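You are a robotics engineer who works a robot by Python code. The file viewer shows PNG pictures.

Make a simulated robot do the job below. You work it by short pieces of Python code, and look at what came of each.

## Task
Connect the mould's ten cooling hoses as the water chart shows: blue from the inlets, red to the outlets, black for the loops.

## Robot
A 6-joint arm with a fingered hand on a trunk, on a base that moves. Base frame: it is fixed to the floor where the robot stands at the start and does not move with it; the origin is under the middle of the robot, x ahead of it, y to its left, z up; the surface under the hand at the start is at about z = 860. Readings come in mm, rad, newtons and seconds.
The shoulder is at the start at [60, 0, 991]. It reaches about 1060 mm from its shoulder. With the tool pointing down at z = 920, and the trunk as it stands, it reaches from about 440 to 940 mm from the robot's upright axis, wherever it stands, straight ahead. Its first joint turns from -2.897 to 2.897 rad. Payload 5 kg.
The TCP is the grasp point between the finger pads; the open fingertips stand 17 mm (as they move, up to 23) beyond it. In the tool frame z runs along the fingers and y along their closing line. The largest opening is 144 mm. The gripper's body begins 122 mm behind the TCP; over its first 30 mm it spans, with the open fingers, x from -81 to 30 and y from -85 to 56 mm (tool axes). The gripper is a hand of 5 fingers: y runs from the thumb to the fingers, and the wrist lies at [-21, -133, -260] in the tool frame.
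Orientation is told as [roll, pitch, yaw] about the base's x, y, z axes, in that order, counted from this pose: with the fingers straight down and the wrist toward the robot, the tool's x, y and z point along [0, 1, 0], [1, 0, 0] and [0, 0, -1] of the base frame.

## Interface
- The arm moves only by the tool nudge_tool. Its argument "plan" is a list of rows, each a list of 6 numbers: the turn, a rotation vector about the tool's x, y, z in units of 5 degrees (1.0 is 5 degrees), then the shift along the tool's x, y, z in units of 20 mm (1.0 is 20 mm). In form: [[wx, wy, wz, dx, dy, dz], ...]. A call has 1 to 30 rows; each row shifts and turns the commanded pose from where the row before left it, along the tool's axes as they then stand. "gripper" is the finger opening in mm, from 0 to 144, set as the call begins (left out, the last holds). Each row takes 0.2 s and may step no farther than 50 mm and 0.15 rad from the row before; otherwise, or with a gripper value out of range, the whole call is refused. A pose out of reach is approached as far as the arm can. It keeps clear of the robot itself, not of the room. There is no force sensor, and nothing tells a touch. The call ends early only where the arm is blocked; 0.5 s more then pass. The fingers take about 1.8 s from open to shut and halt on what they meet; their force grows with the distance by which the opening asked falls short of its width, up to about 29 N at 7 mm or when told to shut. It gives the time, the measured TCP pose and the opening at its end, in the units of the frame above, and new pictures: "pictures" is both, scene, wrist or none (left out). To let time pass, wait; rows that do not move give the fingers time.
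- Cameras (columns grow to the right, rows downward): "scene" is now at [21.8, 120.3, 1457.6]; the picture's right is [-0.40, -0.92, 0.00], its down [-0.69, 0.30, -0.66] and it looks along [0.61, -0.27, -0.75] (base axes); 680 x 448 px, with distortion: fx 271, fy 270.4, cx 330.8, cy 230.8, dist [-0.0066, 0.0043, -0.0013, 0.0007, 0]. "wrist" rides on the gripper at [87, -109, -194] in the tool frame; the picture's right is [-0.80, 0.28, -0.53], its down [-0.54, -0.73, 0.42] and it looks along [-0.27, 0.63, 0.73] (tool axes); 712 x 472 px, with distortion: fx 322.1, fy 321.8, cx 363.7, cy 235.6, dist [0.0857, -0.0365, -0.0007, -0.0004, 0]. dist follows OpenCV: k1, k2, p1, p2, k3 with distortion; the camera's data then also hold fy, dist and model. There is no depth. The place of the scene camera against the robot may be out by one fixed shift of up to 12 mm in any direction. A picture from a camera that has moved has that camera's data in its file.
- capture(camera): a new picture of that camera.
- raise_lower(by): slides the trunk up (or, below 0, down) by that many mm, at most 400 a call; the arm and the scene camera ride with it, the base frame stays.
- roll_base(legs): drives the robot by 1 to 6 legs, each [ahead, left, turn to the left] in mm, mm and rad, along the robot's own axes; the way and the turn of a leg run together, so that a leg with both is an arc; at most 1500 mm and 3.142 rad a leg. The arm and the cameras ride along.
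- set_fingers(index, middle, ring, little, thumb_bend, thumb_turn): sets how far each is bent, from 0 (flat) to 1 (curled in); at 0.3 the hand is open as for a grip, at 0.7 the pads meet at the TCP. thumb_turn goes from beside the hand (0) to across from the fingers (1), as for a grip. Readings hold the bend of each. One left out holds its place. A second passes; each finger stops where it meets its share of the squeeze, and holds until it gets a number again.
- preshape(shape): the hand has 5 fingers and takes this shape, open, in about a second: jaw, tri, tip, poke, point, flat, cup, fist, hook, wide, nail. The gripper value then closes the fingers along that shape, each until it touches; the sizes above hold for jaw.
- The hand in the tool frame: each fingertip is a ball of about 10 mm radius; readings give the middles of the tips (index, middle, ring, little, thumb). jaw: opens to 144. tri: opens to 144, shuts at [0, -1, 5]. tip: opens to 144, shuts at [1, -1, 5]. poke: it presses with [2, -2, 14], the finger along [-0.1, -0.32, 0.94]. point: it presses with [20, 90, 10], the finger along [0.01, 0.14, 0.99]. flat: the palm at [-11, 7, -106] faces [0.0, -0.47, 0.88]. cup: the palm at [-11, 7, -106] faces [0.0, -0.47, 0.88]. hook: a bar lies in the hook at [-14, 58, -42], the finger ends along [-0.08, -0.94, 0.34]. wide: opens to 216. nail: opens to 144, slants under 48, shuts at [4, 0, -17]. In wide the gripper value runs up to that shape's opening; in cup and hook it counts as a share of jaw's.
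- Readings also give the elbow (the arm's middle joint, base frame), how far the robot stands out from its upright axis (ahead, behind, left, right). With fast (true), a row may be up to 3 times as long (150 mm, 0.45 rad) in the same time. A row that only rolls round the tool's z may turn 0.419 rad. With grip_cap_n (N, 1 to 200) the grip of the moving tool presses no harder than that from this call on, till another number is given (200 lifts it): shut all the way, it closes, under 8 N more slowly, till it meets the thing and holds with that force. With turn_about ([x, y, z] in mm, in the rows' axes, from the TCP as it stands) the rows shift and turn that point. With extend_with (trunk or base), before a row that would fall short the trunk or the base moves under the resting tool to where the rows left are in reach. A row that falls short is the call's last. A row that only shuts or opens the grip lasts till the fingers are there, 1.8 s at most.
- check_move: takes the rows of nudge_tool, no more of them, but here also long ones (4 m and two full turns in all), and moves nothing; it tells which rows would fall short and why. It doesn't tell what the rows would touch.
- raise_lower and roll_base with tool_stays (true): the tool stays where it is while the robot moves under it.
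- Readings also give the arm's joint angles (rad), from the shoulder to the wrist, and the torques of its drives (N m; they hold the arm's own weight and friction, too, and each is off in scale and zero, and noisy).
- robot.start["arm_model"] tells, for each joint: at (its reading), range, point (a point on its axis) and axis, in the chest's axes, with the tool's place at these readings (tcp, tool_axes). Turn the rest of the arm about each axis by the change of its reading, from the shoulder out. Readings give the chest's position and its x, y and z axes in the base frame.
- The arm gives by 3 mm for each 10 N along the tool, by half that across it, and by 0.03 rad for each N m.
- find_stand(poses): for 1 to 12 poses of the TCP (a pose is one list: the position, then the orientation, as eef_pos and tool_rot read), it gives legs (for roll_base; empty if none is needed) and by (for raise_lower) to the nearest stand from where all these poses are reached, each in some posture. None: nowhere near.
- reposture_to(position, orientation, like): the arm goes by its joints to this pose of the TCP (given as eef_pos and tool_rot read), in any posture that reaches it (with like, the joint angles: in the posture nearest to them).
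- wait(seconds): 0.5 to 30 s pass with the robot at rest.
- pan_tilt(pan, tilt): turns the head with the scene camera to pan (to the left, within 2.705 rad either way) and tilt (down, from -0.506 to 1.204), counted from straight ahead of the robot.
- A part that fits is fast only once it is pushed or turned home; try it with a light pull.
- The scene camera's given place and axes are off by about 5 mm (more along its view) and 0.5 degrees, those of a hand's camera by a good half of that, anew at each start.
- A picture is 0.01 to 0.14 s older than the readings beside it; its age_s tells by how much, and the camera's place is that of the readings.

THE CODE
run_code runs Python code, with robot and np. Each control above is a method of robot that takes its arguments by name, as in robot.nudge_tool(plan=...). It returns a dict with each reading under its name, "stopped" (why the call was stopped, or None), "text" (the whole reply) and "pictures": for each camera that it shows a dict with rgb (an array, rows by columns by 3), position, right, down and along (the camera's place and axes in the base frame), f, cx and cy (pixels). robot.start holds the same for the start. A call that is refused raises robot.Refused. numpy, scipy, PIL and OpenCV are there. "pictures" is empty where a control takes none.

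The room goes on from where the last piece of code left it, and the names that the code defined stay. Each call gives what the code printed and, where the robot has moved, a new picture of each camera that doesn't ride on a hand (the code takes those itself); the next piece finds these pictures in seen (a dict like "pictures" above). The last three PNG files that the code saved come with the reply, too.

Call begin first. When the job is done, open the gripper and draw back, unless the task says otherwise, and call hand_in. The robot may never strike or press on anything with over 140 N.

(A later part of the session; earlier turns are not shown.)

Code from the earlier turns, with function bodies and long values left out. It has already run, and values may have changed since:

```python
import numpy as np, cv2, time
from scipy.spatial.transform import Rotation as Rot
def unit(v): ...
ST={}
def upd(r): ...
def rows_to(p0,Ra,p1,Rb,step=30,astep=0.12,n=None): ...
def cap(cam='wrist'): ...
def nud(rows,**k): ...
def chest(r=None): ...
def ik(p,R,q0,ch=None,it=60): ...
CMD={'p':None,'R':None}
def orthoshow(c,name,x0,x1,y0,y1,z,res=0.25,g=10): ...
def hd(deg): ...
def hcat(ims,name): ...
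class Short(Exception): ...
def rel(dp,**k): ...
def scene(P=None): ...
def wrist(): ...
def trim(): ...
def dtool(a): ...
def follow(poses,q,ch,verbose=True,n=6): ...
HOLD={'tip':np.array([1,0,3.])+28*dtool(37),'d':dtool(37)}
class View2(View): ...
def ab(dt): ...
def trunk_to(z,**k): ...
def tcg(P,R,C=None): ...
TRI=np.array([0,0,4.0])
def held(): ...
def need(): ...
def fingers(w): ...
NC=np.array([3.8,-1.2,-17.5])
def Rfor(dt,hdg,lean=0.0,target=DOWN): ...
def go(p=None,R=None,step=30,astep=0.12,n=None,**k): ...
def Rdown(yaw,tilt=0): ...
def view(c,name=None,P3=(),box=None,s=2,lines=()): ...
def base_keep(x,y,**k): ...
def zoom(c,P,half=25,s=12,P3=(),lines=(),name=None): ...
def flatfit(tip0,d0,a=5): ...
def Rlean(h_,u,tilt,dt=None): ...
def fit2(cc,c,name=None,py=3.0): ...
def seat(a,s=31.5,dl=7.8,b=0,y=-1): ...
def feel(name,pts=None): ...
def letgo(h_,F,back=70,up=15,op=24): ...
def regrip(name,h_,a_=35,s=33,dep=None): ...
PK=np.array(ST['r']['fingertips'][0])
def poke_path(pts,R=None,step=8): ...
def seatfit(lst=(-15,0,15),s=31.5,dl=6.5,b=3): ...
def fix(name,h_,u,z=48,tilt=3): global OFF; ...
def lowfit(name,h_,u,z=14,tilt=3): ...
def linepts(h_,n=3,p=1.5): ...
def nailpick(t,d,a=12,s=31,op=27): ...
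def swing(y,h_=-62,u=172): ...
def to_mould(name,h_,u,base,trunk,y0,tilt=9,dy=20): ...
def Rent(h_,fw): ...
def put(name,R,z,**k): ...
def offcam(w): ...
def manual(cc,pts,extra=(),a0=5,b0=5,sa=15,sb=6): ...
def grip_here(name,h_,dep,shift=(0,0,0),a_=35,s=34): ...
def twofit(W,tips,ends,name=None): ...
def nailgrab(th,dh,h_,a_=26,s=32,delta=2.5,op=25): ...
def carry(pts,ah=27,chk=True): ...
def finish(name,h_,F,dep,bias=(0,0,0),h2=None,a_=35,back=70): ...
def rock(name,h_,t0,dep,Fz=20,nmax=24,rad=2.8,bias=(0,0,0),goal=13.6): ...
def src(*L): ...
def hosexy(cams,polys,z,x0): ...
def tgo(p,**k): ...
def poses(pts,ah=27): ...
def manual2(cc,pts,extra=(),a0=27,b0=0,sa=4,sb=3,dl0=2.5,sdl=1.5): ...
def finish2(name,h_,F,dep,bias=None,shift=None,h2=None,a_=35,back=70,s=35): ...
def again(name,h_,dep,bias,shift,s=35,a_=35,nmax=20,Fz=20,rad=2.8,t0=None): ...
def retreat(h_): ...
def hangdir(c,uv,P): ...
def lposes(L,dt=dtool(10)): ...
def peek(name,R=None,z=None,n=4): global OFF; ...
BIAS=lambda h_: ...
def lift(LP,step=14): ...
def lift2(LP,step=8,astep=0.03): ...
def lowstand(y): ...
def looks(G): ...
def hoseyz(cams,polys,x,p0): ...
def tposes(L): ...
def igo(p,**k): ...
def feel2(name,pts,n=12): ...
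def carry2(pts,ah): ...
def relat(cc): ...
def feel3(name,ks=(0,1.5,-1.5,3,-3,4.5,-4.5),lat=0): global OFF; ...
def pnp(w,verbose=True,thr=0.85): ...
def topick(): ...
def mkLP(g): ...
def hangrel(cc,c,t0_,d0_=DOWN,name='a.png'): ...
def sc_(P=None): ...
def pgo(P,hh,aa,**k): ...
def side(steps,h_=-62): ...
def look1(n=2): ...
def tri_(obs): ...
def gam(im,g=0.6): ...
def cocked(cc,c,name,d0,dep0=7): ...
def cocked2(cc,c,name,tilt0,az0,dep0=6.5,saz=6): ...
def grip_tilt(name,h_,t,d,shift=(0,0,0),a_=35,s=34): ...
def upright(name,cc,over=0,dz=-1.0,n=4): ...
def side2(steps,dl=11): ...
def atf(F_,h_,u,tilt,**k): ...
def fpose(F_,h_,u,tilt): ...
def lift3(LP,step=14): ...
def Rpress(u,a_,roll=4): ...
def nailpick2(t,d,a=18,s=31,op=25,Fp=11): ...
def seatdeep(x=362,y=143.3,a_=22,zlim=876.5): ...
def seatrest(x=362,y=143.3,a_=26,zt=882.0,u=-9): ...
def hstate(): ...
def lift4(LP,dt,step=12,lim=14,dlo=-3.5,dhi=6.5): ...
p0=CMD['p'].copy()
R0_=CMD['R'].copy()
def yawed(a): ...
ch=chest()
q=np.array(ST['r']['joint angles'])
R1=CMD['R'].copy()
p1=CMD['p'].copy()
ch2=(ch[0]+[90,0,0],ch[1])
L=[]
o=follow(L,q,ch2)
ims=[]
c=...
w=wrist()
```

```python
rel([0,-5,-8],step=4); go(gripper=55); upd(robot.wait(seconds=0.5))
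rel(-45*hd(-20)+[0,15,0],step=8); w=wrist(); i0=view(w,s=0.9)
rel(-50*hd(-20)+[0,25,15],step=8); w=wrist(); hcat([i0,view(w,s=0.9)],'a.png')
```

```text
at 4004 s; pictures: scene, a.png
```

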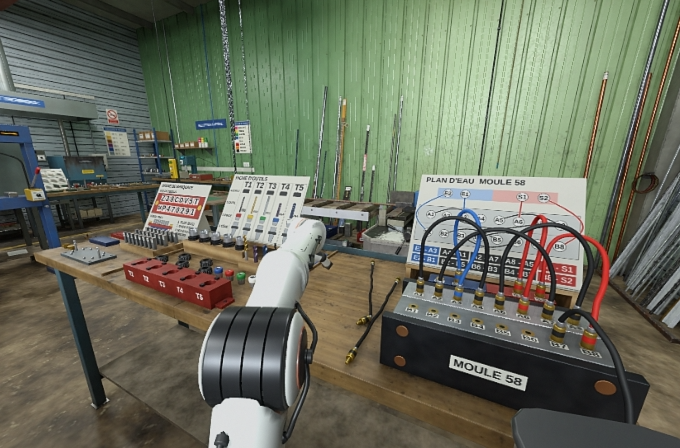

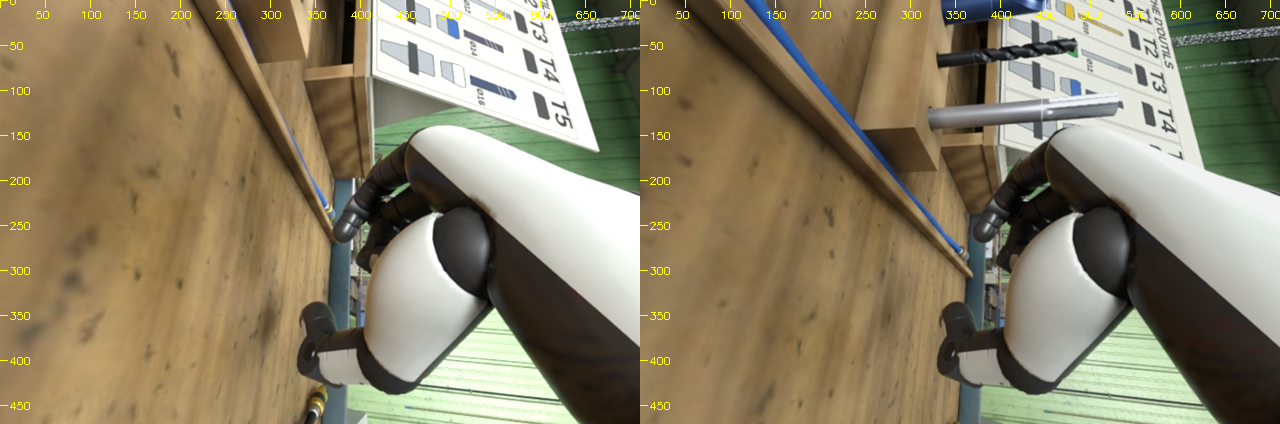

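```python
rel([-10,-50,20],step=10); rel([-80,-20,110],step=15); base_keep(-140,-290); go(gripper=30)
go([400,-60,1050],Rdown(10,15),step=20,astep=0.08); w=wrist(); orthoshow(w,'a.png',300,820,-230,210,869,0.6,20); print(ST['r']['chest position'])
```

```text
[-141.1, -289.4, 739.2]
at 4015 s; pictures: scene, a.png
```

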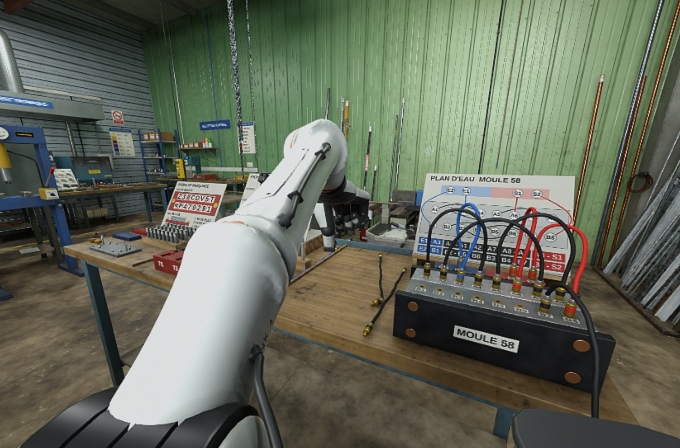

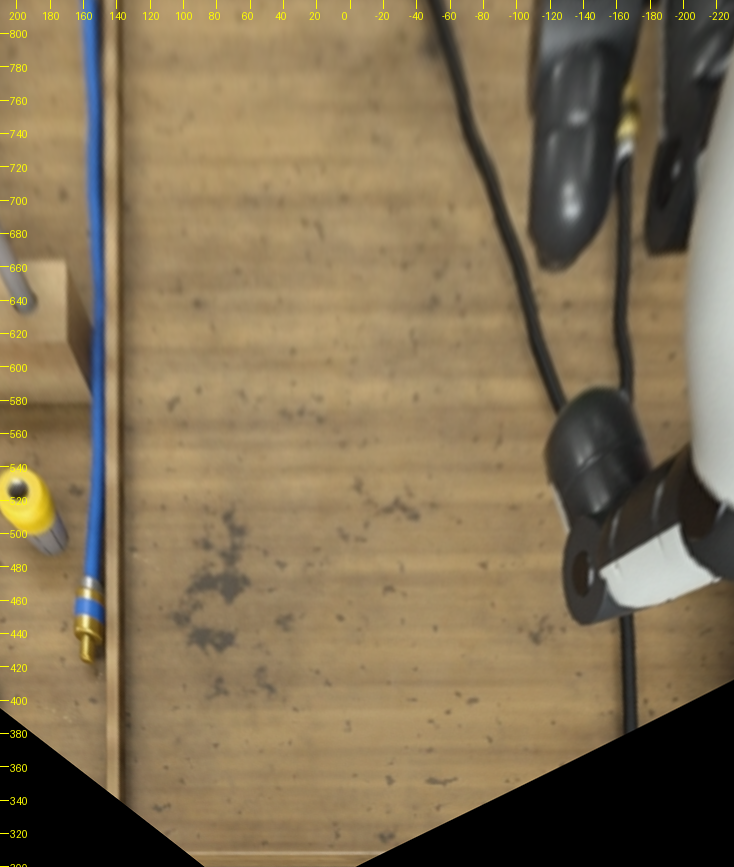

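```python
go([400,-150,1060],Rdown(10,15),step=20,astep=0.08); w=wrist(); orthoshow(w,'a.png',330,680,-230,0,869,0.4,20)
```

```text
at 4016 s; pictures: scene, a.png
```

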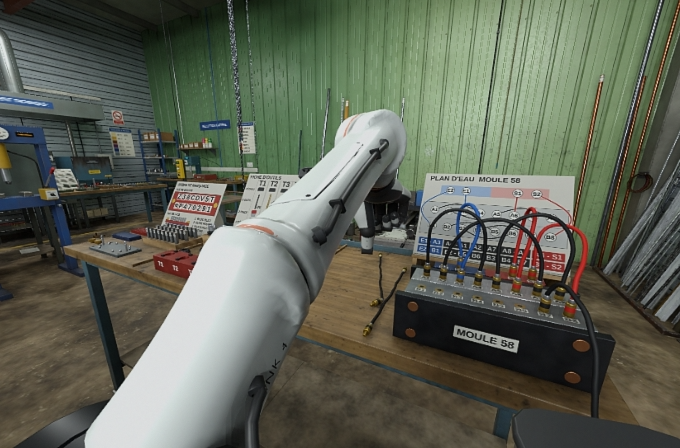

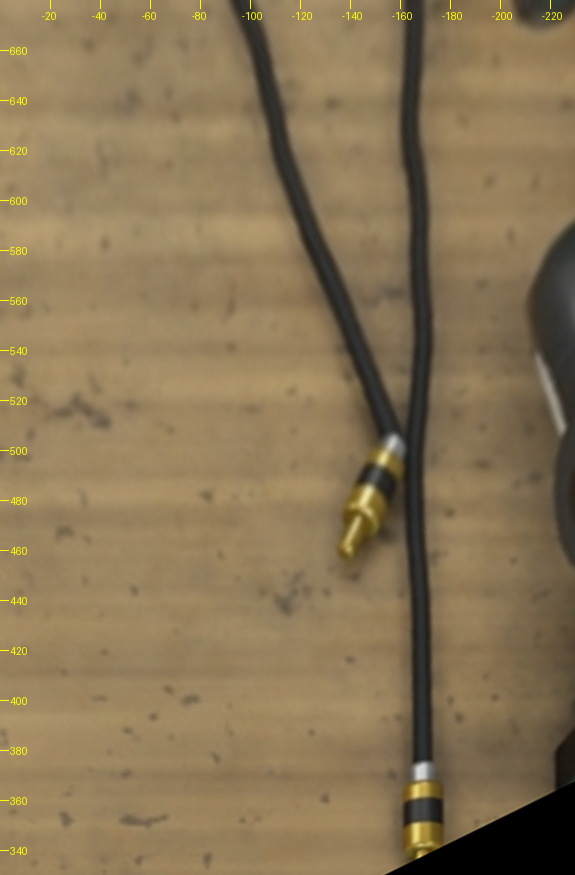

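```python
import types
fs=[(k,v.__code__.co_filename) for k,v in globals().items() if isinstance(v,types.FunctionType) and v.__code__.co_filename.startswith('code')]
fs.sort(key=lambda x:int(x[1][4:])); print(' '.join('%s:%s'%(k,f[4:]) for k,f in fs)); print(TRI)
```

```text
nud:5 snap:7 rect:9 findhole:9 corr:9 portmodel:10 wcorr:10 res2:10 px:12 ortho:12 orthoshow:12 f:12 Rgrip:13 hd:13 ikpath:13 toolview:14 rel:16 scorr:17 rs:17 scene:17 wrist:17 trim:17 force:19 tau:19 touchdown:21 info:22 tc:25 plugfit:27 pin:31 dtool:31 onx:32 elastica:32 Rhang:33 Rins:33 CH:33 qual:33 follow:33 balls:39 c_:44 segd:45 vis:45 base_to:46 trunk_to:46 fitplug:50 tcg:51 turnpath:60 Rflat:61 measure_flat:61 drag:61 held:62 pinch_edge:62 turn:62 look2:66 coarse:67 grab_hanging:68 descend:74 need:77 goq:78 inhand:80 fingers:80 pc:80 Rfor:86 _pnp0:86 look:87 turn_to:87 refit:89 tipoff:91 hexpts:93 tipz:93 sink:94 rep:95 rot_tip:95 wrench:96 tavg:96 strip:97 go:104 plugat:106 meas:109 tri2:117 Rdown:118 view:120 base_keep:122 arch:123 hangfit:136 nvec:137 approach:137 inh:137 gauge:139 brass:143 findhang:143 pinch_to:147 scavg:149 zoom:150 refit2:151 tipnow:152 hop:153 stepin:154 press:157 depth:158 pull_release:159 Rflat2:161 flatfit:165 Rtilt:167 Rlean:168 st:168 at:171 fit2:172 find_hole:173 pivot:174 seat:176 over:177 tipest:180 feel:180 walk:180 letgo:181 regrip:181 poke_path:185 seatfit:189 fix:190 lowfit:191 linepts:192 nailpick:198 swing:198 to_mould:201 Rent:202 put:202 offcam:202 manual:203 grip_here:208 twofit:213 nailgrab:214 carry:215 finish:217 rock:218 src:223 hosexy:233 tgo:236 poses:241 manual2:247 finish2:249 again:250 retreat:251 hangdir:256 lposes:259 peek:263 BIAS:269 names:277 lift:286 lift2:288 lowstand:297 looks:297 hoseyz:300 tposes:301 igo:304 feel2:319 carry2:324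 relat:328 feel3:328 pnp:335 topick:338 mkLP:340 hangrel:351 sc_:354 pgo:356 side:364 look1:371 tri_:375 gam:380 cocked:381 cocked2:382 grip_tilt:383 upright:384 side2:394 atf:402 fpose:410 lift3:413 Rpress:427 nailpick2:429 seatdeep:431 seatrest:446 lift4:447 hstate:447 yawed:452
[0. 0. 4.]
at 4016 s; pictures: none, as the robot has not moved
```

```python
upd(robot.preshape(shape='poke')); RP=Rdown(80,0)
go(np.array([470,-100,960])-RP@PK,RP,step=20,astep=0.08)
L=[(np.array(p)-RP@PK,RP) for p in [(562,-152,925),(562,-152,873),(555,-50,873)]]
o=follow(L,np.array(ST['r']['joint angles']),chest())
```

```text
Traceback (most recent call last):
  File "code460", line 2, in <module>
    go(np.array([470,-100,960])-RP@PK,RP,step=20,astep=0.08)
    ~~^^^^^^^^^^^^^^^^^^^^^^^^^^^^^^^^^^^^^^^^^^^^^^^^^^^^^^
  File "code104", line 10, in go
    if not t.startswith('every row'): raise Short(t)
                                      ^^^^^^^^^^^^^^
Short: would fall short: row 15, 16 (row 15: the arm is stretched; short by 8.0 mm and 0.087 rad; the last pose is in reach with the trunk moved by 150.0 mm; with extend_with the robot looks for a place from which the rows are in reach)
fingertips at the last pose, as now bent (base frame): [[471.0, -95.0, 957.0], [484.0, -110.0, 1024.0], [505.0, -119.0, 1036.0], [522.0, -124.0, 1046.0], [460.0, -102.0, 1020.0]]
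at 4018 s; pictures: scene
```

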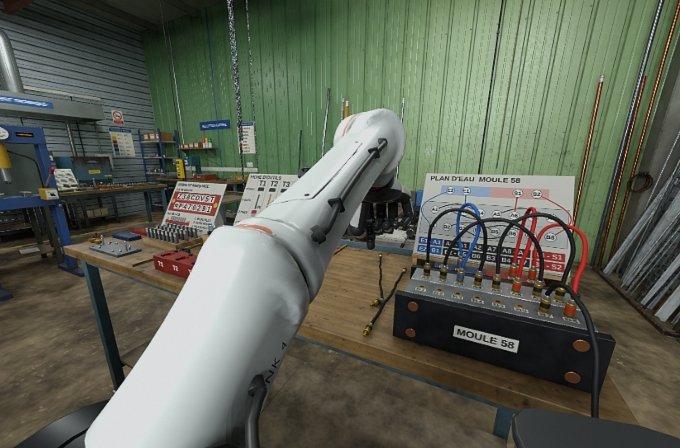

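```python
ch=chest(); q=np.array(ST['r']['joint angles'])
L=[(np.array(p)-RP@PK,RP) for p in [(520,-110,950),(562,-152,925),(562,-152,873),(555,-50,873)]]
ch2=(ch[0]+[90,0,60],ch[1]); o=follow(L,q,ch2)
if max(x[3] for x in o)<0.01 and min(x[1] for x in o)>0.1:
    go([380,-80,1050],step=20); base_keep(-50,-290); trunk_to(800)
    go(*L[0],step=20,astep=0.08); go(*L[1],step=15); trim(); w=wrist(); orthoshow(w,'a.png',430,640,-230,-60,867,0.3,10)
```

```text
[ 523. -112.  954.] [ 1.86  0.46  0.92 -0.02  2.   -2.  ] sv 0.33 lim 0.86 err 0.000 elbow [ 125. -237. 1099.] wr [ 521. -247. 1214.]
[ 565. -154.  929.] [ 1.92  0.63  0.72 -0.06  2.09 -2.08] sv 0.24 lim 0.69 err 0.000 elbow [ 173. -254. 1062.] wr [ 563. -289. 1189.]
[ 565. -154.  877.] [ 1.92  0.57  0.94  0.03  1.9  -2.08] sv 0.26 lim 0.73 err 0.000 elbow [ 157. -252. 1076.] wr [ 563. -289. 1137.]
[558. -52. 877.] [ 1.76  0.54  0.99  0.09  1.75 -1.89] sv 0.35 lim 0.92 err 0.000 elbow [ 149. -217. 1083.] wr [ 556. -187. 1137.]
trim [0.46  0.185 1.153] [ 0.    -0.002 -0.003]
at 4028 s; pictures: scene, a.png
```

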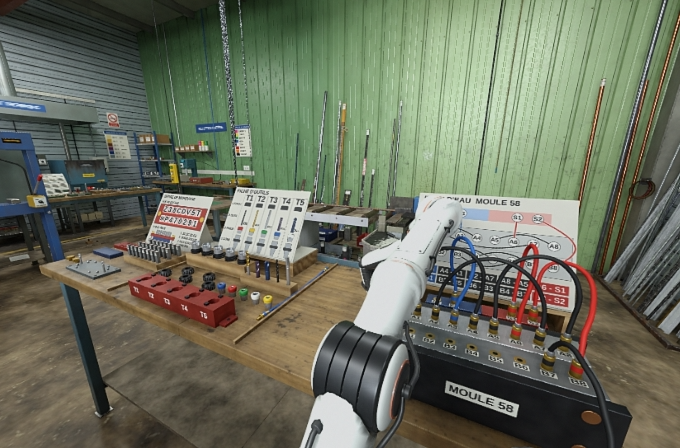

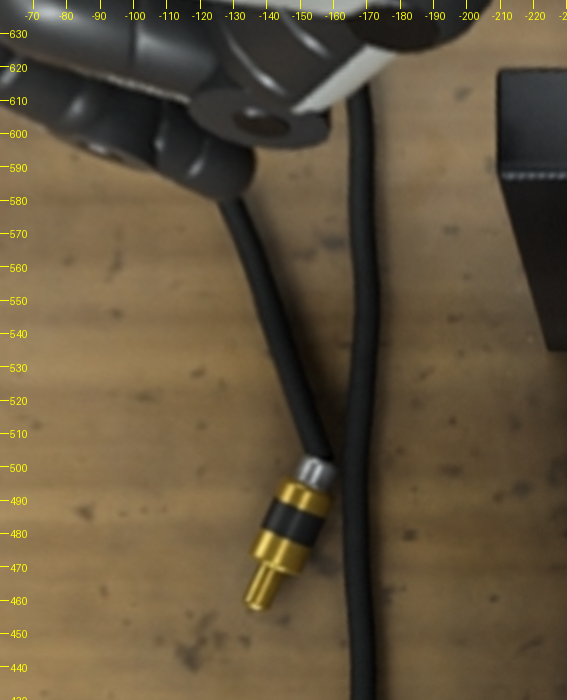

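```python
RQ=Rot.from_rotvec([np.radians(-18),0,0]).as_matrix()@RP
L=[(np.array(p)-RQ@PK,RQ) for p in [(558,-153,915),(558,-153,873),(550,-50,873)]]
o=follow(L,np.array(ST['r']['joint angles']),chest())
assert max(x[3] for x in o)<0.01 and min(x[1] for x in o)>0.1
go(*L[0],step=10,astep=0.05); trim(); poke_path([(558,-153,885),(558,-153,872.5)],step=6)
poke_path([(553,-100,872.5),(548,-30,872.5)],step=7); poke_path([(548,-38,873),(545,-40,920)],step=10)
go([470,-30,1040],Rdown(10,15),step=20,astep=0.08); w=wrist(); orthoshow(w,'a.png',380,850,-200,100,869,0.55,20)
```

```text
[ 561. -154.  919.] [ 1.78  0.63  0.68 -0.4   2.1  -2.02] sv 0.21 lim 0.65 err 0.000 elbow [ 174. -222. 1064.] wr [ 559. -202. 1208.]
[ 561. -154.  877.] [ 1.78  0.56  0.88 -0.3   1.9  -1.95] sv 0.23 lim 0.69 err 0.000 elbow [ 157. -223. 1078.] wr [ 559. -202. 1166.]
[553. -51. 877.] [ 1.61  0.59  0.84 -0.3   1.85 -1.77] sv 0.29 lim 0.81 err 0.000 elbow [ 159. -185. 1072.] wr [ 551.  -99. 1166.]
trim [-0.582 -0.088  0.751] [ 0.005  0.002 -0.002]
at 4044 s; pictures: scene, a.png
```

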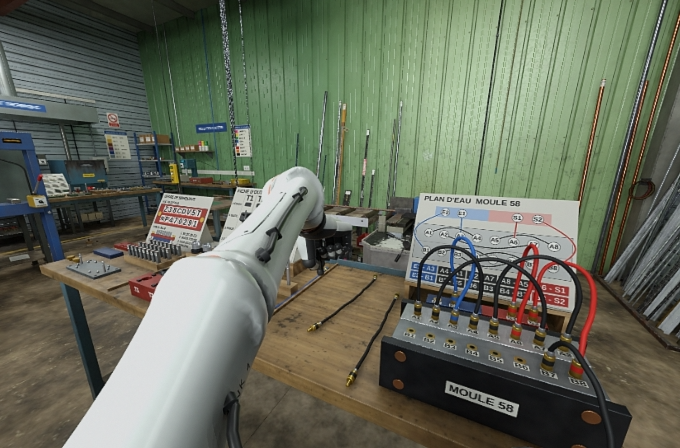

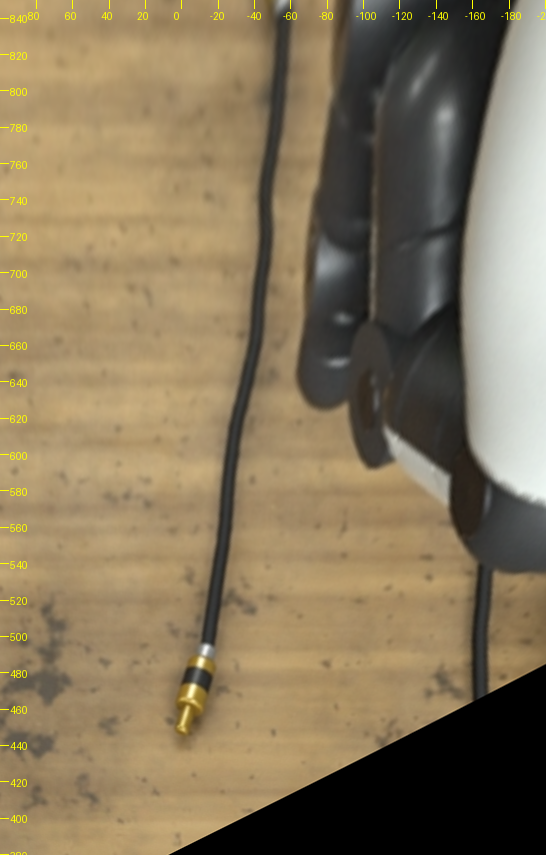

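```python
ch=chest(); dt=dtool(16)
LA=[([385,110,925],90,-4,-20),([395,105,970],90,20,-30),([410,105,1025],90,34,-36)]
LB_=[([430,100,1110],88,34,-41),([440,90,1200],82,26,-50),([440,70,1262],70,10,-66),([430,40,1280],60,-16,-92),([415,10,1280],64,-44,-124),([398,-20,1275],70,-72,-154)]
LC=[([365,-455,1200],68,-76,-159),([385,-460,1120],58,-78,-162),([405,-461,1060],42,-80,-165),([418,-461,1022],20,-80,-168),([423,-461,1010],5,-80,-170)]
for tz in (650,690,730):
    ch2=(np.array([-131,-289,tz]),ch[1]); p,R=lposes(LA,dt)[-1]; q2,e=ik(p,R,np.array([1.69,0.18,0,1.7,1.59,1.5,-2.5]),ch2,it=100); print(tz,q2.round(2),e)
    o=follow(lposes(LB_,dt),q2,ch2); ch3=(np.array([-175,-720,tz]),ch[1]); o=follow(lposes(LC,dt),o[-1][0],ch3)
```

```text
650 [ 1.68  0.09  0.    1.62  1.63  1.3  -2.17] 2.982988823560615e-07
[ 441.  114. 1106.] [ 1.67  0.11  1.44  1.71  1.16 -2.09] sv 0.49 lim 0.84 err 0.000 elbow [ -69. -219.  997.] wr [ 335. -152. 1044.]
[ 453.  102. 1197.] [ 1.65  0.11  1.2   1.6   0.91 -1.89] sv 0.38 lim 0.94 err 0.000 elbow [ -69. -218.  997.] wr [ 312. -149. 1140.]
[ 456.   77. 1259.] [ 1.59  0.08  1.01  1.19  0.62 -1.58] sv 0.25 lim 0.97 err 0.000 elbow [ -80. -216. 1000.] wr [ 255. -133. 1224.]
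[ 448.   39. 1277.] [ 1.36  0.    0.99 -0.38  0.41 -0.32] sv 0.17 lim 0.95 err 0.000 elbow [-111. -214. 1004.] wr [ 175.  -67. 1262.]
[ 430.    0. 1278.] [ 1.06  0.07  0.98 -1.83  1.    0.48] sv 0.20 lim 0.94 err 0.000 elbow [ -99. -186. 1000.] wr [ 143.   47. 1238.]
[ 406.  -36. 1273.] [ 0.98  0.41  0.59 -2.38  1.61  0.24] sv 0.20 lim 0.48 err 0.000 elbow [-30. -99. 959.] wr [ 184.  146. 1213.]
[ 372. -471. 1199.] [ 1.    0.32  0.94 -2.51  1.78  0.35] sv 0.24 lim 0.35 err 0.000 elbow [ -91. -554.  974.] wr [ 164. -274. 1138.]
[ 391. -477. 1119.] [ 1.03  0.29  1.13 -2.47  1.82  0.33] sv 0.39 lim 0.36 err 0.000 elbow [ -94. -563.  978.] wr [ 184. -274. 1077.]
[ 410. -478. 1059.] [ 1.05  0.33  1.13 -2.32  1.8   0.13] sv 0.46 lim 0.42 err 0.000 elbow [ -82. -554.  971.] wr [ 205. -269. 1053.]
[ 423. -478. 1021.] [ 1.07  0.41  1.   -2.09  1.76 -0.26] sv 0.39 lim 0.58 err 0.000 elbow [ -63. -541.  959.] wr [ 226. -266. 1065.]
[ 427. -478. 1009.] [ 1.09  0.52  0.78 -1.96  1.83 -0.63] sv 0.28 lim 0.74 err 0.000 elbow [ -36. -522.  939.] wr [ 246. -262. 1089.]
690 [ 1.68  0.11  0.    1.7   1.66  1.35 -2.28] 1.9774038572604206e-08
[ 441.  114. 1106.] [ 1.67  0.1   1.55  1.74  1.22 -2.21] sv 0.52 lim 0.73 err 0.000 elbow [ -72. -219. 1038.] wr [ 335. -152. 1044.]
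[ 453.  102. 1197.] [ 1.65  0.08  1.35  1.69  0.95 -2.04] sv 0.42 lim 0.81 err 0.000 elbow [ -82. -220. 1040.] wr [ 312. -149. 1140.]
[ 456.   77. 1259.] [ 1.59  0.01  1.2   1.4   0.6  -1.81] sv 0.27 lim 0.98 err 0.000 elbow [-105. -221. 1044.] wr [ 255. -133. 1224.]
[ 448.   39. 1277.] [ 1.36 -0.08  1.2  -0.48  0.27 -0.14] sv 0.11 lim 1.16 err 0.000 elbow [-138. -227. 1046.] wr [ 175.  -67. 1262.]
[ 430.    0. 1278.] [ 1.06 -0.    1.18 -1.94  1.01  0.64] sv 0.16 lim 0.93 err 0.000 elbow [-119. -205. 1044.] wr [ 143.   47. 1238.]
[ 406.  -36. 1273.] [ 0.98  0.29  0.89 -2.44  1.68  0.37] sv 0.34 lim 0.42 err 0.000 elbow [ -55. -128. 1018.] wr [ 184.  146. 1213.]
[ 372. -471. 1199.] [ 1.    0.26  1.12 -2.55  1.84  0.44] sv 0.37 lim 0.32 err 0.000 elbow [-103. -566. 1022.] wr [ 164. -274. 1138.]
[ 391. -477. 1119.] [ 1.03  0.27  1.27 -2.49  1.87  0.41] sv 0.46 lim 0.32 err 0.000 elbow [-100. -569. 1021.] wr [ 184. -274. 1077.]
[ 410. -478. 1059.] [ 1.05  0.32  1.26 -2.34  1.82  0.22] sv 0.49 lim 0.39 err 0.000 elbow [ -86. -559. 1014.] wr [ 205. -269. 1053.]
[ 423. -478. 1021.] [ 1.07  0.38  1.14 -2.1   1.76 -0.15] sv 0.45 lim 0.56 err 0.000 elbow [ -69. -547. 1005.] wr [ 226. -266. 1065.]
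[ 427. -478. 1009.] [ 1.09  0.46  0.96 -1.95  1.8  -0.49] sv 0.36 lim 0.79 err 0.000 elbow [ -48. -533.  990.] wr [ 246. -262. 1089.]
730 [ 1.68  0.13  0.    1.78  1.67  1.41 -2.4 ] 4.922612522388245e-09
[ 441.  114. 1106.] [ 1.67  0.11  1.64  1.77  1.28 -2.33] sv 0.54 lim 0.62 err 0.000 elbow [ -71. -219. 1078.] wr [ 335. -152. 1044.]
[ 453.  102. 1197.] [ 1.65  0.05  1.47  1.76  1.   -2.18] sv 0.45 lim 0.70 err 0.000 elbow [ -90. -221. 1081.] wr [ 312. -149. 1140.]
[ 456.   77. 1259.] [ 1.59 -0.04  1.36  1.59  0.61 -2.04] sv 0.29 lim 0.83 err 0.000 elbow [-122. -226. 1085.] wr [ 255. -133. 1224.]
[ 448.   39. 1277.] [ 1.36 -0.14  1.37 -0.77  0.17  0.2 ] sv 0.05 lim 1.01 err 0.000 elbow [-157. -237. 1086.] wr [ 175.  -67. 1262.]
[ 430.    0. 1278.] [ 1.06 -0.06  1.34 -2.03  1.03  0.78] sv 0.14 lim 0.83 err 0.000 elbow [-133. -219. 1086.] wr [ 143.   47. 1238.]
[ 406.  -36. 1273.] [ 0.98  0.22  1.08 -2.49  1.75  0.47] sv 0.44 lim 0.37 err 0.000 elbow [ -70. -144. 1067.] wr [ 184.  146. 1213.]
[ 372. -471. 1199.] [ 1.    0.23  1.26 -2.58  1.9   0.51] sv 0.45 lim 0.28 err 0.000 elbow [-109. -574. 1065.] wr [ 164. -274. 1138.]
[ 391. -477. 1119.] [ 1.03  0.25  1.38 -2.52  1.91  0.48] sv 0.47 lim 0.29 err 0.000 elbow [-102. -571. 1063.] wr [ 184. -274. 1077.]
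[ 410. -478. 1059.] [ 1.05  0.31  1.36 -2.36  1.85  0.3 ] sv 0.48 lim 0.37 err 0.000 elbow [ -87. -560. 1055.] wr [ 205. -269. 1053.]
[ 423. -478. 1021.] [ 1.07  0.37  1.26 -2.11  1.76 -0.04] sv 0.48 lim 0.55 err 0.000 elbow [ -72. -550. 1047.] wr [ 226. -266. 1065.]
[ 427. -478. 1009.] [ 1.09  0.43  1.1  -1.95  1.77 -0.36] sv 0.42 lim 0.78 err 0.000 elbow [ -55. -538. 1035.] wr [ 246. -262. 1089.]
at 4044 s; pictures: none, as the robot has not moved
```

```python
upd(robot.preshape(shape='nail')); go(gripper=30)
t,d=flatfit([446,0],[-0.955,0.296,0],8); print(t,d)
nailpick2(t,d,a=21,s=28.5,Fp=8)
```

```text
fit tip [443.98    0.923 869.   ] d [-0.955  0.296 -0.   ] rms 0.43 sd [0.111 0.171 0.07  0.011 0.002]
[443.98    0.923 869.   ] [-0.955  0.296 -0.   ]
trim [-0.707 -0.874  0.157] [-0.002 -0.001  0.006]
stop z 851.8005443280268 F [-0.603 -2.056  9.046] lag [ 0.748 -0.356  2.728] tips [479.465  14.938 870.356 466.413 -29.595 872.103]
sep 29.5 dF [-0.5 -0.6 -2.2] [871.6 872. ]
a 21.6 b -2.8 s 27.9 delta 2.2 sep 29.5 tips [  4.9  13.  -17.4   4.  -16.5 -18.1]
a 20.5 b -5.6 s 27.8 delta 3.9 sep 30.0 tips [  5.1  13.  -15.9   3.2 -17.  -18.1]
at 4060 s; pictures: scene, a.png, b.png
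```

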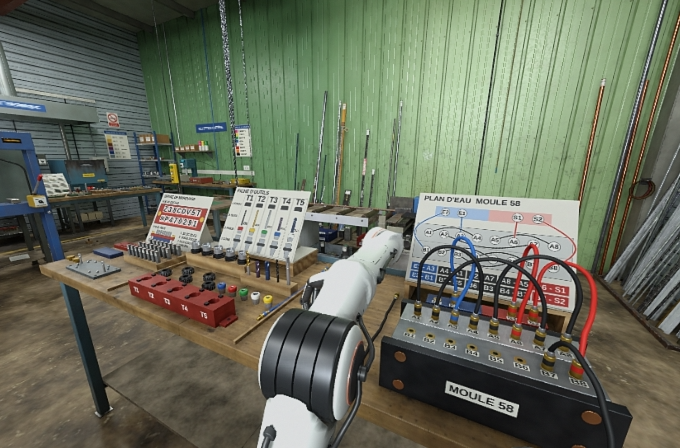

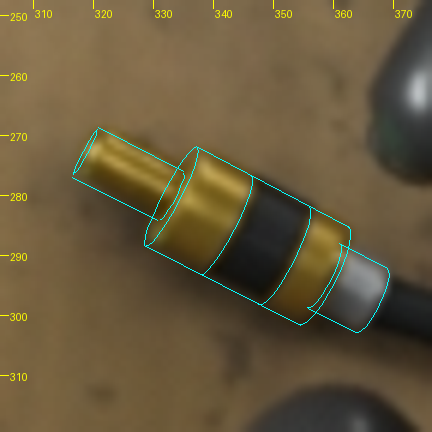

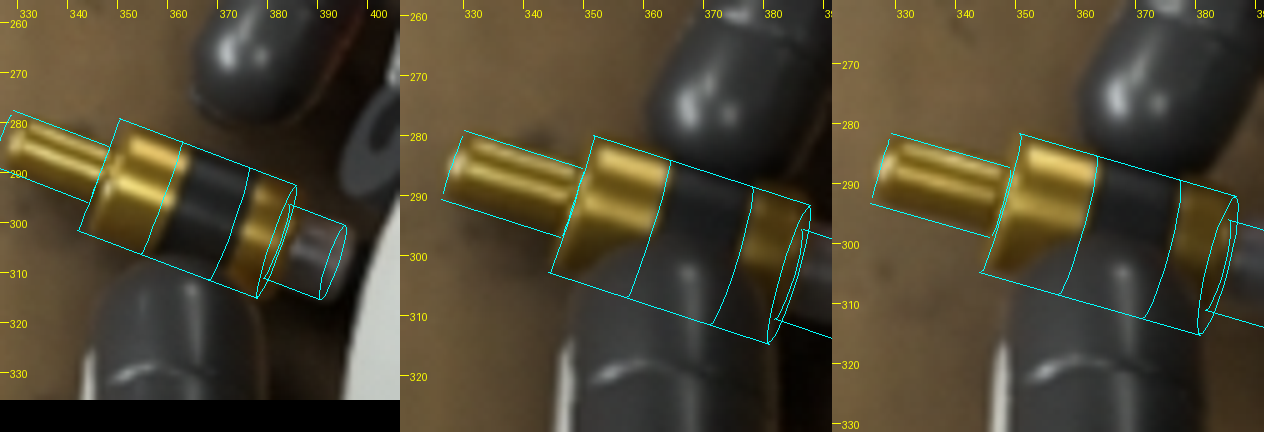

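```python
rel([0,40,10],step=10); base_keep(-131,-289); trunk_to(760,tool_stays=True); need(); print(ST['p'])
hcat(seatrest(a_=25,zt=881.3,u=-12),'a.png')
```

```text
[388.4  34.7 881.2]
trim [ 0.449 -0.019 -0.802] [ 0.001 -0.    -0.005]
touch [-0.5 -1.4  3.4] [361.8 143.8 884.2]
a 23.8 b -5.1 s 29.0 delta 3.0 sep 28.4 tips [  5.7  11.8 -16.    2.9 -16.6 -17.8]
open 34.599999999999994
[362.5 143.8 881.4] [ 0.7  0.9 -0.1]
33.099999999999994
in hand: tip [29.832 -2.575 -6.914] a 21.7 b -4.8 s 28.1 off [0.003 0.995 0.219] lean [56.8 -7. ]
a 24.7 b -4.0 s 27.8 delta -1.7 sep 30.0 tips [  6.4  13.9 -17.    3.  -16.1 -19.4]
at 4079 s; pictures: scene, a.png
```

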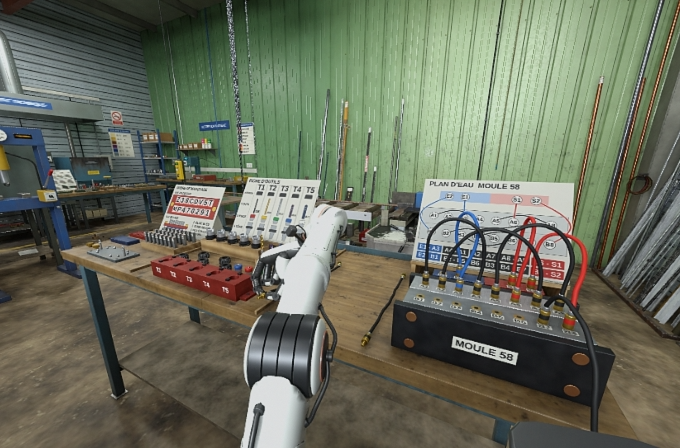

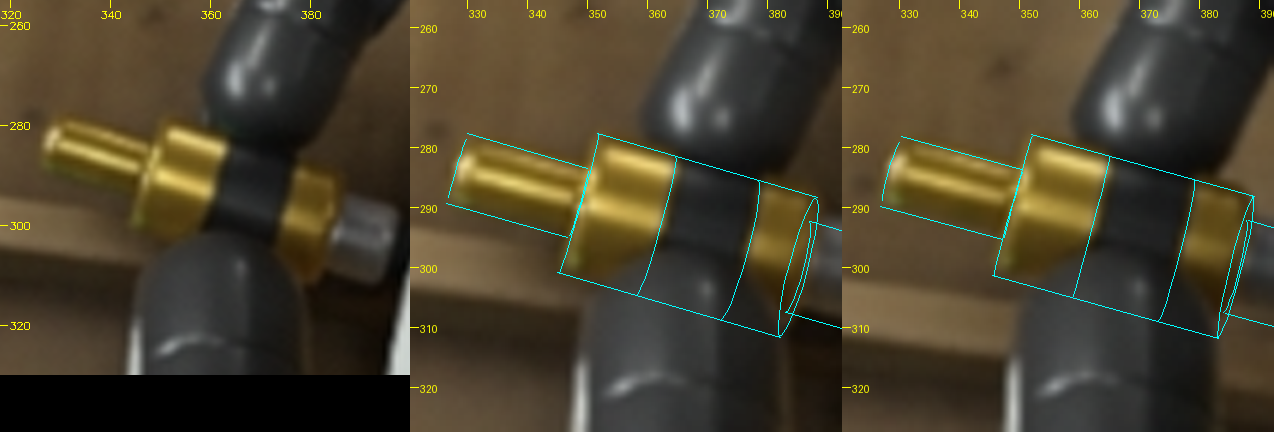

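```python
def lift4(LP,dt,step=12,lim=14,dlo=-3.5,dhi=6.5,s=29):
    ims=[]; ims2=[]; a0=ab(dt)[0]
    for (p,R),(P_,th,hh,uu) in zip(lposes(LP,dt),LP):
        go(p,R,step=step,astep=0.05); need(); print(th,uu-hh,'sep %.1f'%held(),end=' ')
        w=wrist(); im=fit2(w,None); ims2.append(im.resize((300,300))); a1,d1=hstate()
        if abs(a1-a0)>lim or not dlo<d1<dhi: print('moved in the pinch',a1,d1); break
    hcat(ims2,'b.png')
dt=unit(HOLD['d']*[1,0,1]); lift4(LA,dt)
trunk_to(677,tool_stays=True); need(); w=wrist(); i1=fit2(w,None); c=scene([450,-30,1080]); hcat([i1,zoom(c,[520,50,950],120,1.8,[])],'a.png'); print(ST['r']['joint angles'])
```

```text
90 -16 sep 30.0 in hand: tip [29.657 -2.335 -6.943] a 21.8 b -4.6 s 27.9 off [0.016 1.118 0.204] lean [ 55.4 -14.5]
90 -50 sep 30.0 in hand: tip [31.505 -3.085 -9.793] a 15.2 b -4.3 s 28.8 off [-0.019  0.297  0.156] lean [ 53.8 -19.5]
90 -70 sep 30.0 in hand: tip [30.403 -2.194 -8.083] a 18.7 b -4.7 s 28.2 off [-0.026  1.313  0.414] lean [ 50.2 -27.4]
in hand: tip [30.748 -1.813 -9.027] a 16.9 b -3.7 s 28.2 off [-0.005  1.225  0.293] lean [ 50.9 -26.2]
[1.703, 0.206, 0.0, 1.559, 1.543, 1.511, -2.187]
at 4090 s; pictures: scene, b.png, a.png
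```

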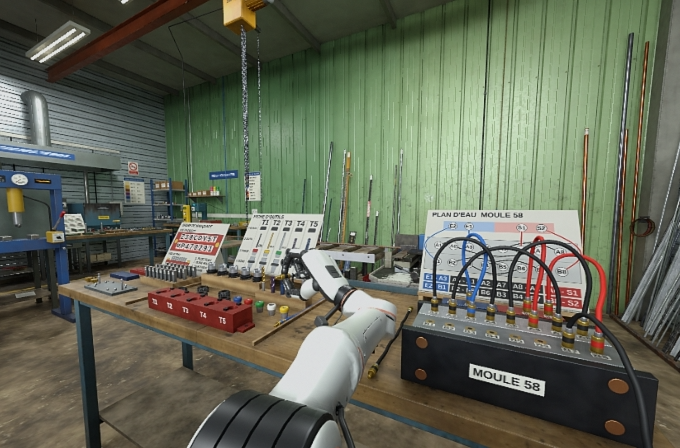

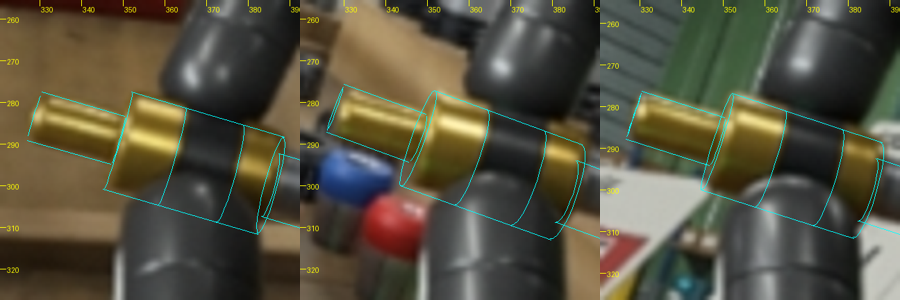

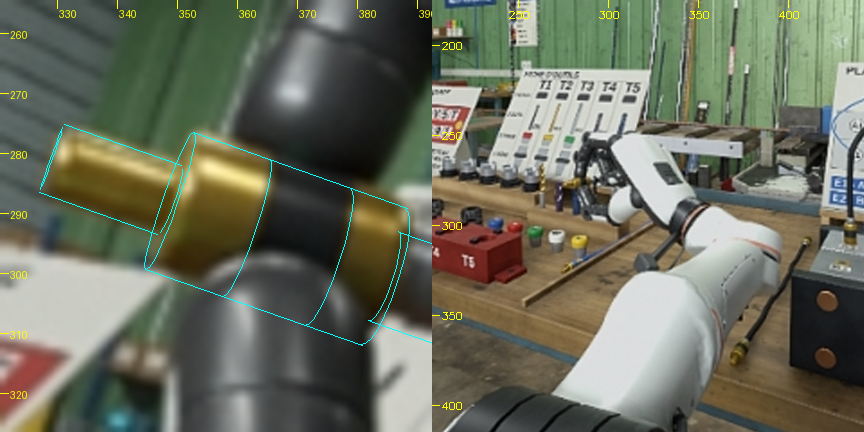

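```python
def glide(PL,step=12,astep=0.05):
    if CMD['p'] is None: CMD['p']=ST['p'].copy(); CMD['R']=ST['R'].copy()
    o=follow(PL,np.array(ST['r']['joint angles']),chest(),verbose=False,n=3) if False else None
    p,R=CMD['p'],CMD['R']; rows=[]
    for p2,R2 in PL: rows+=list(rows_to(p,R,p2,R2,step,astep,None)); p,R=p2,R2
    k=int(np.ceil(len(rows)/30)); m=int(np.ceil(len(rows)/k))
    for i in range(0,len(rows),m):
        r=nud(rows[i:i+m])
        if r.get('stopped') or held()<24: CMD['p']=None; raise Short('stopped %s sep %.1f'%(r.get('stopped'),held()))
    CMD['p']=np.array(p,float); CMD['R']=R.copy(); e=ST['p']-p; er=Rot.from_matrix(ST['R']@R.T).as_rotvec()
    if np.linalg.norm(e)>10 or np.linalg.norm(er)>0.05: CMD['p']=None; raise Short('off %s %s'%(e,er))
    print(len(rows),'rows, sep %.1f'%held())
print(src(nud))
dt=dtool(17); PL=lposes(LB_,dt); o=follow(PL,np.array(ST['r']['joint angles']),chest(),verbose=False); print([(round(float(x[1]),2),round(float(x[2]),2),round(float(x[3]),3)) for x in o])
assert max(x[3] for x in o)<0.01 and min(x[1] for x in o)>0.1
glide(PL[:3],step=14,astep=0.06); w1=cap('wrist'); glide(PL[3:],step=14,astep=0.06)
w=wrist(); c=scene(); i1=fit2(w,None); hcat([view(w1,box=(315,255,405,335),s=4),i1,zoom(c,[380,-50,1100],130,1.8,[])],'a.png')
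```

```text
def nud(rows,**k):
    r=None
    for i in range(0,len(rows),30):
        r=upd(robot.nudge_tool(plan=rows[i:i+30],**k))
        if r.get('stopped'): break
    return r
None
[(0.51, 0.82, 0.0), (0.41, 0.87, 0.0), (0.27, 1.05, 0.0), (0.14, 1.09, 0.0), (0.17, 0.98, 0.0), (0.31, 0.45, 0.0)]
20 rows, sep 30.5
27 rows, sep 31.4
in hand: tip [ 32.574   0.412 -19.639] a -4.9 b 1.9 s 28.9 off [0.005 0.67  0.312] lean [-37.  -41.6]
at 4105 s; pictures: scene, a.png
```

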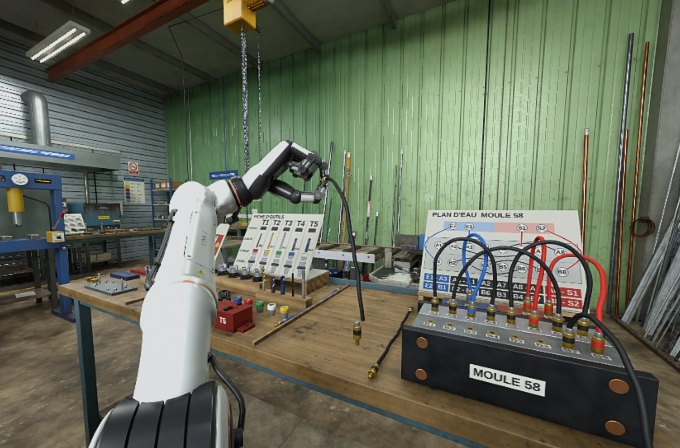

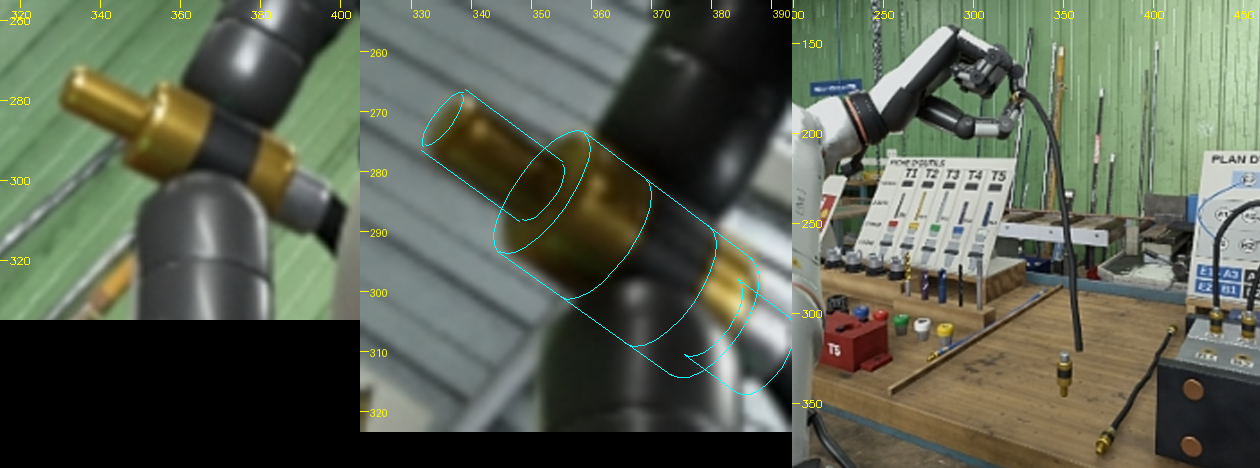

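```python
w=wrist(); i1=fit2(w,None); c=scene(); hcat([i1,zoom(c,[380,-50,1100],130,1.8,[])],'a.png')
dt=HOLD['d'].copy()
LT=[([420,0,1280],64,-55,-140),([435,15,1280],60,-45,-143),([440,20,1280],58,-42,-150),([440,20,1280],56,-40,-156),([440,20,1280],56,-40,-164)]
o=follow(lposes(LT,dt),np.array(ST['r']['joint angles']),chest())
```

```text
in hand: tip [ 32.894   2.576 -22.851] a -12.8 b 5.5 s 29.8 off [0.184 0.93  1.212] lean [-32.5 -46.5]
[ 425.  -17. 1283.] [ 1.01  0.48  0.67 -2.55  1.59  0.07] sv 0.24 lim 0.31 err 0.000 elbow [-13. -87. 973.] wr [ 231.  175. 1176.]
[ 441.   -0. 1287.] [ 1.06  0.37  0.95 -2.7   1.48  0.28] sv 0.27 lim 0.16 err 0.000 elbow [ -31. -117.  993.] wr [ 247.  154. 1132.]
[ 445.    6. 1289.] [ 1.1   0.35  1.05 -2.84  1.47  0.32] sv 0.37 lim 0.02 err 0.000 elbow [ -31. -125.  996.] wr [ 265.  142. 1103.]
[ 444.    7. 1291.] [ 1.13  0.32  1.14 -2.86  1.45  0.34] sv 0.40 lim 0.00 err 0.112 elbow [ -36. -136. 1001.] wr [ 271.  125. 1085.]
[ 443.    8. 1293.] [ 1.15  0.31  1.2  -2.86  1.48  0.31] sv 0.44 lim 0.00 err 0.274 elbow [ -34. -140. 1001.] wr [ 284.  115. 1065.]
at 4109 s; pictures: a.png
```

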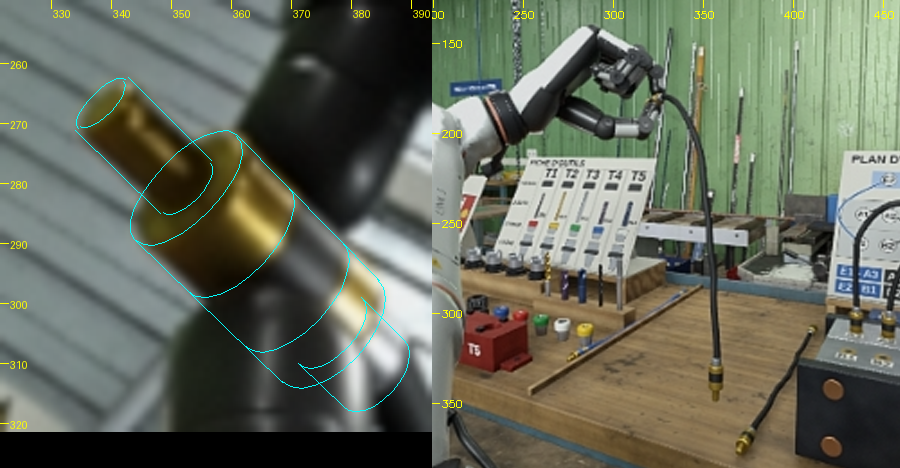

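```python
def Rpt(h_,phi,theta,a_):
    # hand at heading h_, rolled phi to the thumb side; plug (at in-hand angle a_) tipped back by theta about the pinch axis
    R=Rfor(dtool(a_-theta),h_); return Rot.from_rotvec(hd(h_)*np.radians(phi)).as_matrix()@R
R=Rpt(-50,40,22,-13); d_=R@dtool(-13); print(np.degrees(np.arccos(-d_[2])),np.degrees(np.arctan2(-d_[1],-d_[0]))+50)
for hh in (-50,-62):
    PL=[(tcg([435,10,1255],R_,NC),R_) for R_ in [Rpt(hh,42,0,-13),Rpt(hh,40,22,-13),Rpt(hh,34,24,-13),Rpt(hh,40,0,20)]]
    o=follow(PL,np.array(ST['r']['joint angles']),chest())
```

```text
44.74359762750723 -122.1515475779425
[ 442.   -5. 1261.] [ 1.03  0.29  1.03 -2.49  1.41  0.08] sv 0.33 lim 0.37 err 0.000 elbow [ -51. -132. 1005.] wr [ 220.  145. 1144.]
[ 437.   -4. 1266.] [ 1.09  0.41  1.03 -2.86  1.59 -0.03] sv 0.39 lim 0.00 err 0.005 elbow [ -18. -113.  986.] wr [ 279.  157. 1079.]
[ 437.   -3. 1267.] [ 1.1   0.35  1.11 -2.85  1.53 -0.07] sv 0.40 lim 0.00 err 0.002 elbow [ -30. -125.  995.] wr [ 271.  145. 1077.]
[ 448.   -2. 1254.] [ 1.06  0.15  0.92 -1.71  1.09 -0.04] sv 0.32 lim 0.13 err 0.000 elbow [ -82. -168. 1021.] wr [ 164.   69. 1252.]
[ 439.   -6. 1261.] [ 1.02  0.51  0.7  -2.55  1.57 -0.19] sv 0.25 lim 0.31 err 0.000 elbow [ -4. -81. 966.] wr [ 253.  187. 1144.]
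[ 434.   -4. 1266.] [ 1.09  0.6   0.74 -2.86  1.68 -0.29] sv 0.25 lim 0.00 err 0.046 elbow [ 24. -76. 947.] wr [ 313.  187. 1079.]
[ 435.   -3. 1267.] [ 1.1   0.53  0.86 -2.86  1.64 -0.33] sv 0.27 lim 0.00 err 0.042 elbow [  9. -90. 963.] wr [ 302.  176. 1077.]
[ 446.   -5. 1254.] [ 1.01  0.37  0.61 -1.91  1.38 -0.2 ] sv 0.20 lim 0.10 err 0.000 elbow [ -36. -110.  992.] wr [ 182.  124. 1252.]
at 4109 s; pictures: none, as the robot has not moved
```

```python
PG=np.array([435,10,1255.])
def gpt(h_,phi,theta,a_,P_=None,astep=0.04):
    R=Rpt(h_,phi,theta,a_); go(tcg(PG if P_ is None else P_,R,NC),R,step=12,astep=astep); need()
def quick(w,span=(-16,33)):
    a1,d1=hstate(); s1=(HOLD['tip']-NC)@HOLD['d']; best=None
    for a0 in np.arange(a1+span[0],a1+span[1],4):
        seat(a0,s1,d1,5); t=w['p']+w['R']@HOLD['tip']; d=w['R']@HOLD['d']
        if best is None: seat(a1+8,s1,d1,5); V=View2(w,w['p']+w['R']@HOLD['tip'],w['R']@HOLD['d'],smax=36,sig=1.4,pad=18,ss=1).setup(fingers(w))
        c_=np.sqrt(1+V.res(t,d)**2).sum()
        if best is None or c_<best[0]: best=(c_,a0)
    seat(best[1],s1,d1,5); return fit2(w,None).resize((330,330))
gpt(-50,42,0,-14); w0=wrist(); gpt(-50,31,15,-14); w1=wrist(); c=scene(); gpt(-50,42,4,-14); w2=wrist()
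hcat([quick(x) for x in (w0,w1,w2)]+[zoom(c,[380,-10,1100],130,1.3,[])],'a.png'); print(held())
```

```text
in hand: tip [ 33.193   1.807 -28.458] a -28.4 b 4.6 s 31.2 off [2.037 0.528 3.851] lean [-21.7 -36.8]
in hand: tip [ 35.503   2.304 -26.056] a -21.8 b 6.1 s 32.8 off [1.407 0.039 3.537] lean [-30.6 -16.6]
in hand: tip [ 36.872  -1.268 -28.752] a -27.3 b -0.0 s 34.5 off [ 2.367 -0.038  4.588] lean [-22.8 -31.2]
30.9
at 4121 s; pictures: scene, a.png
```

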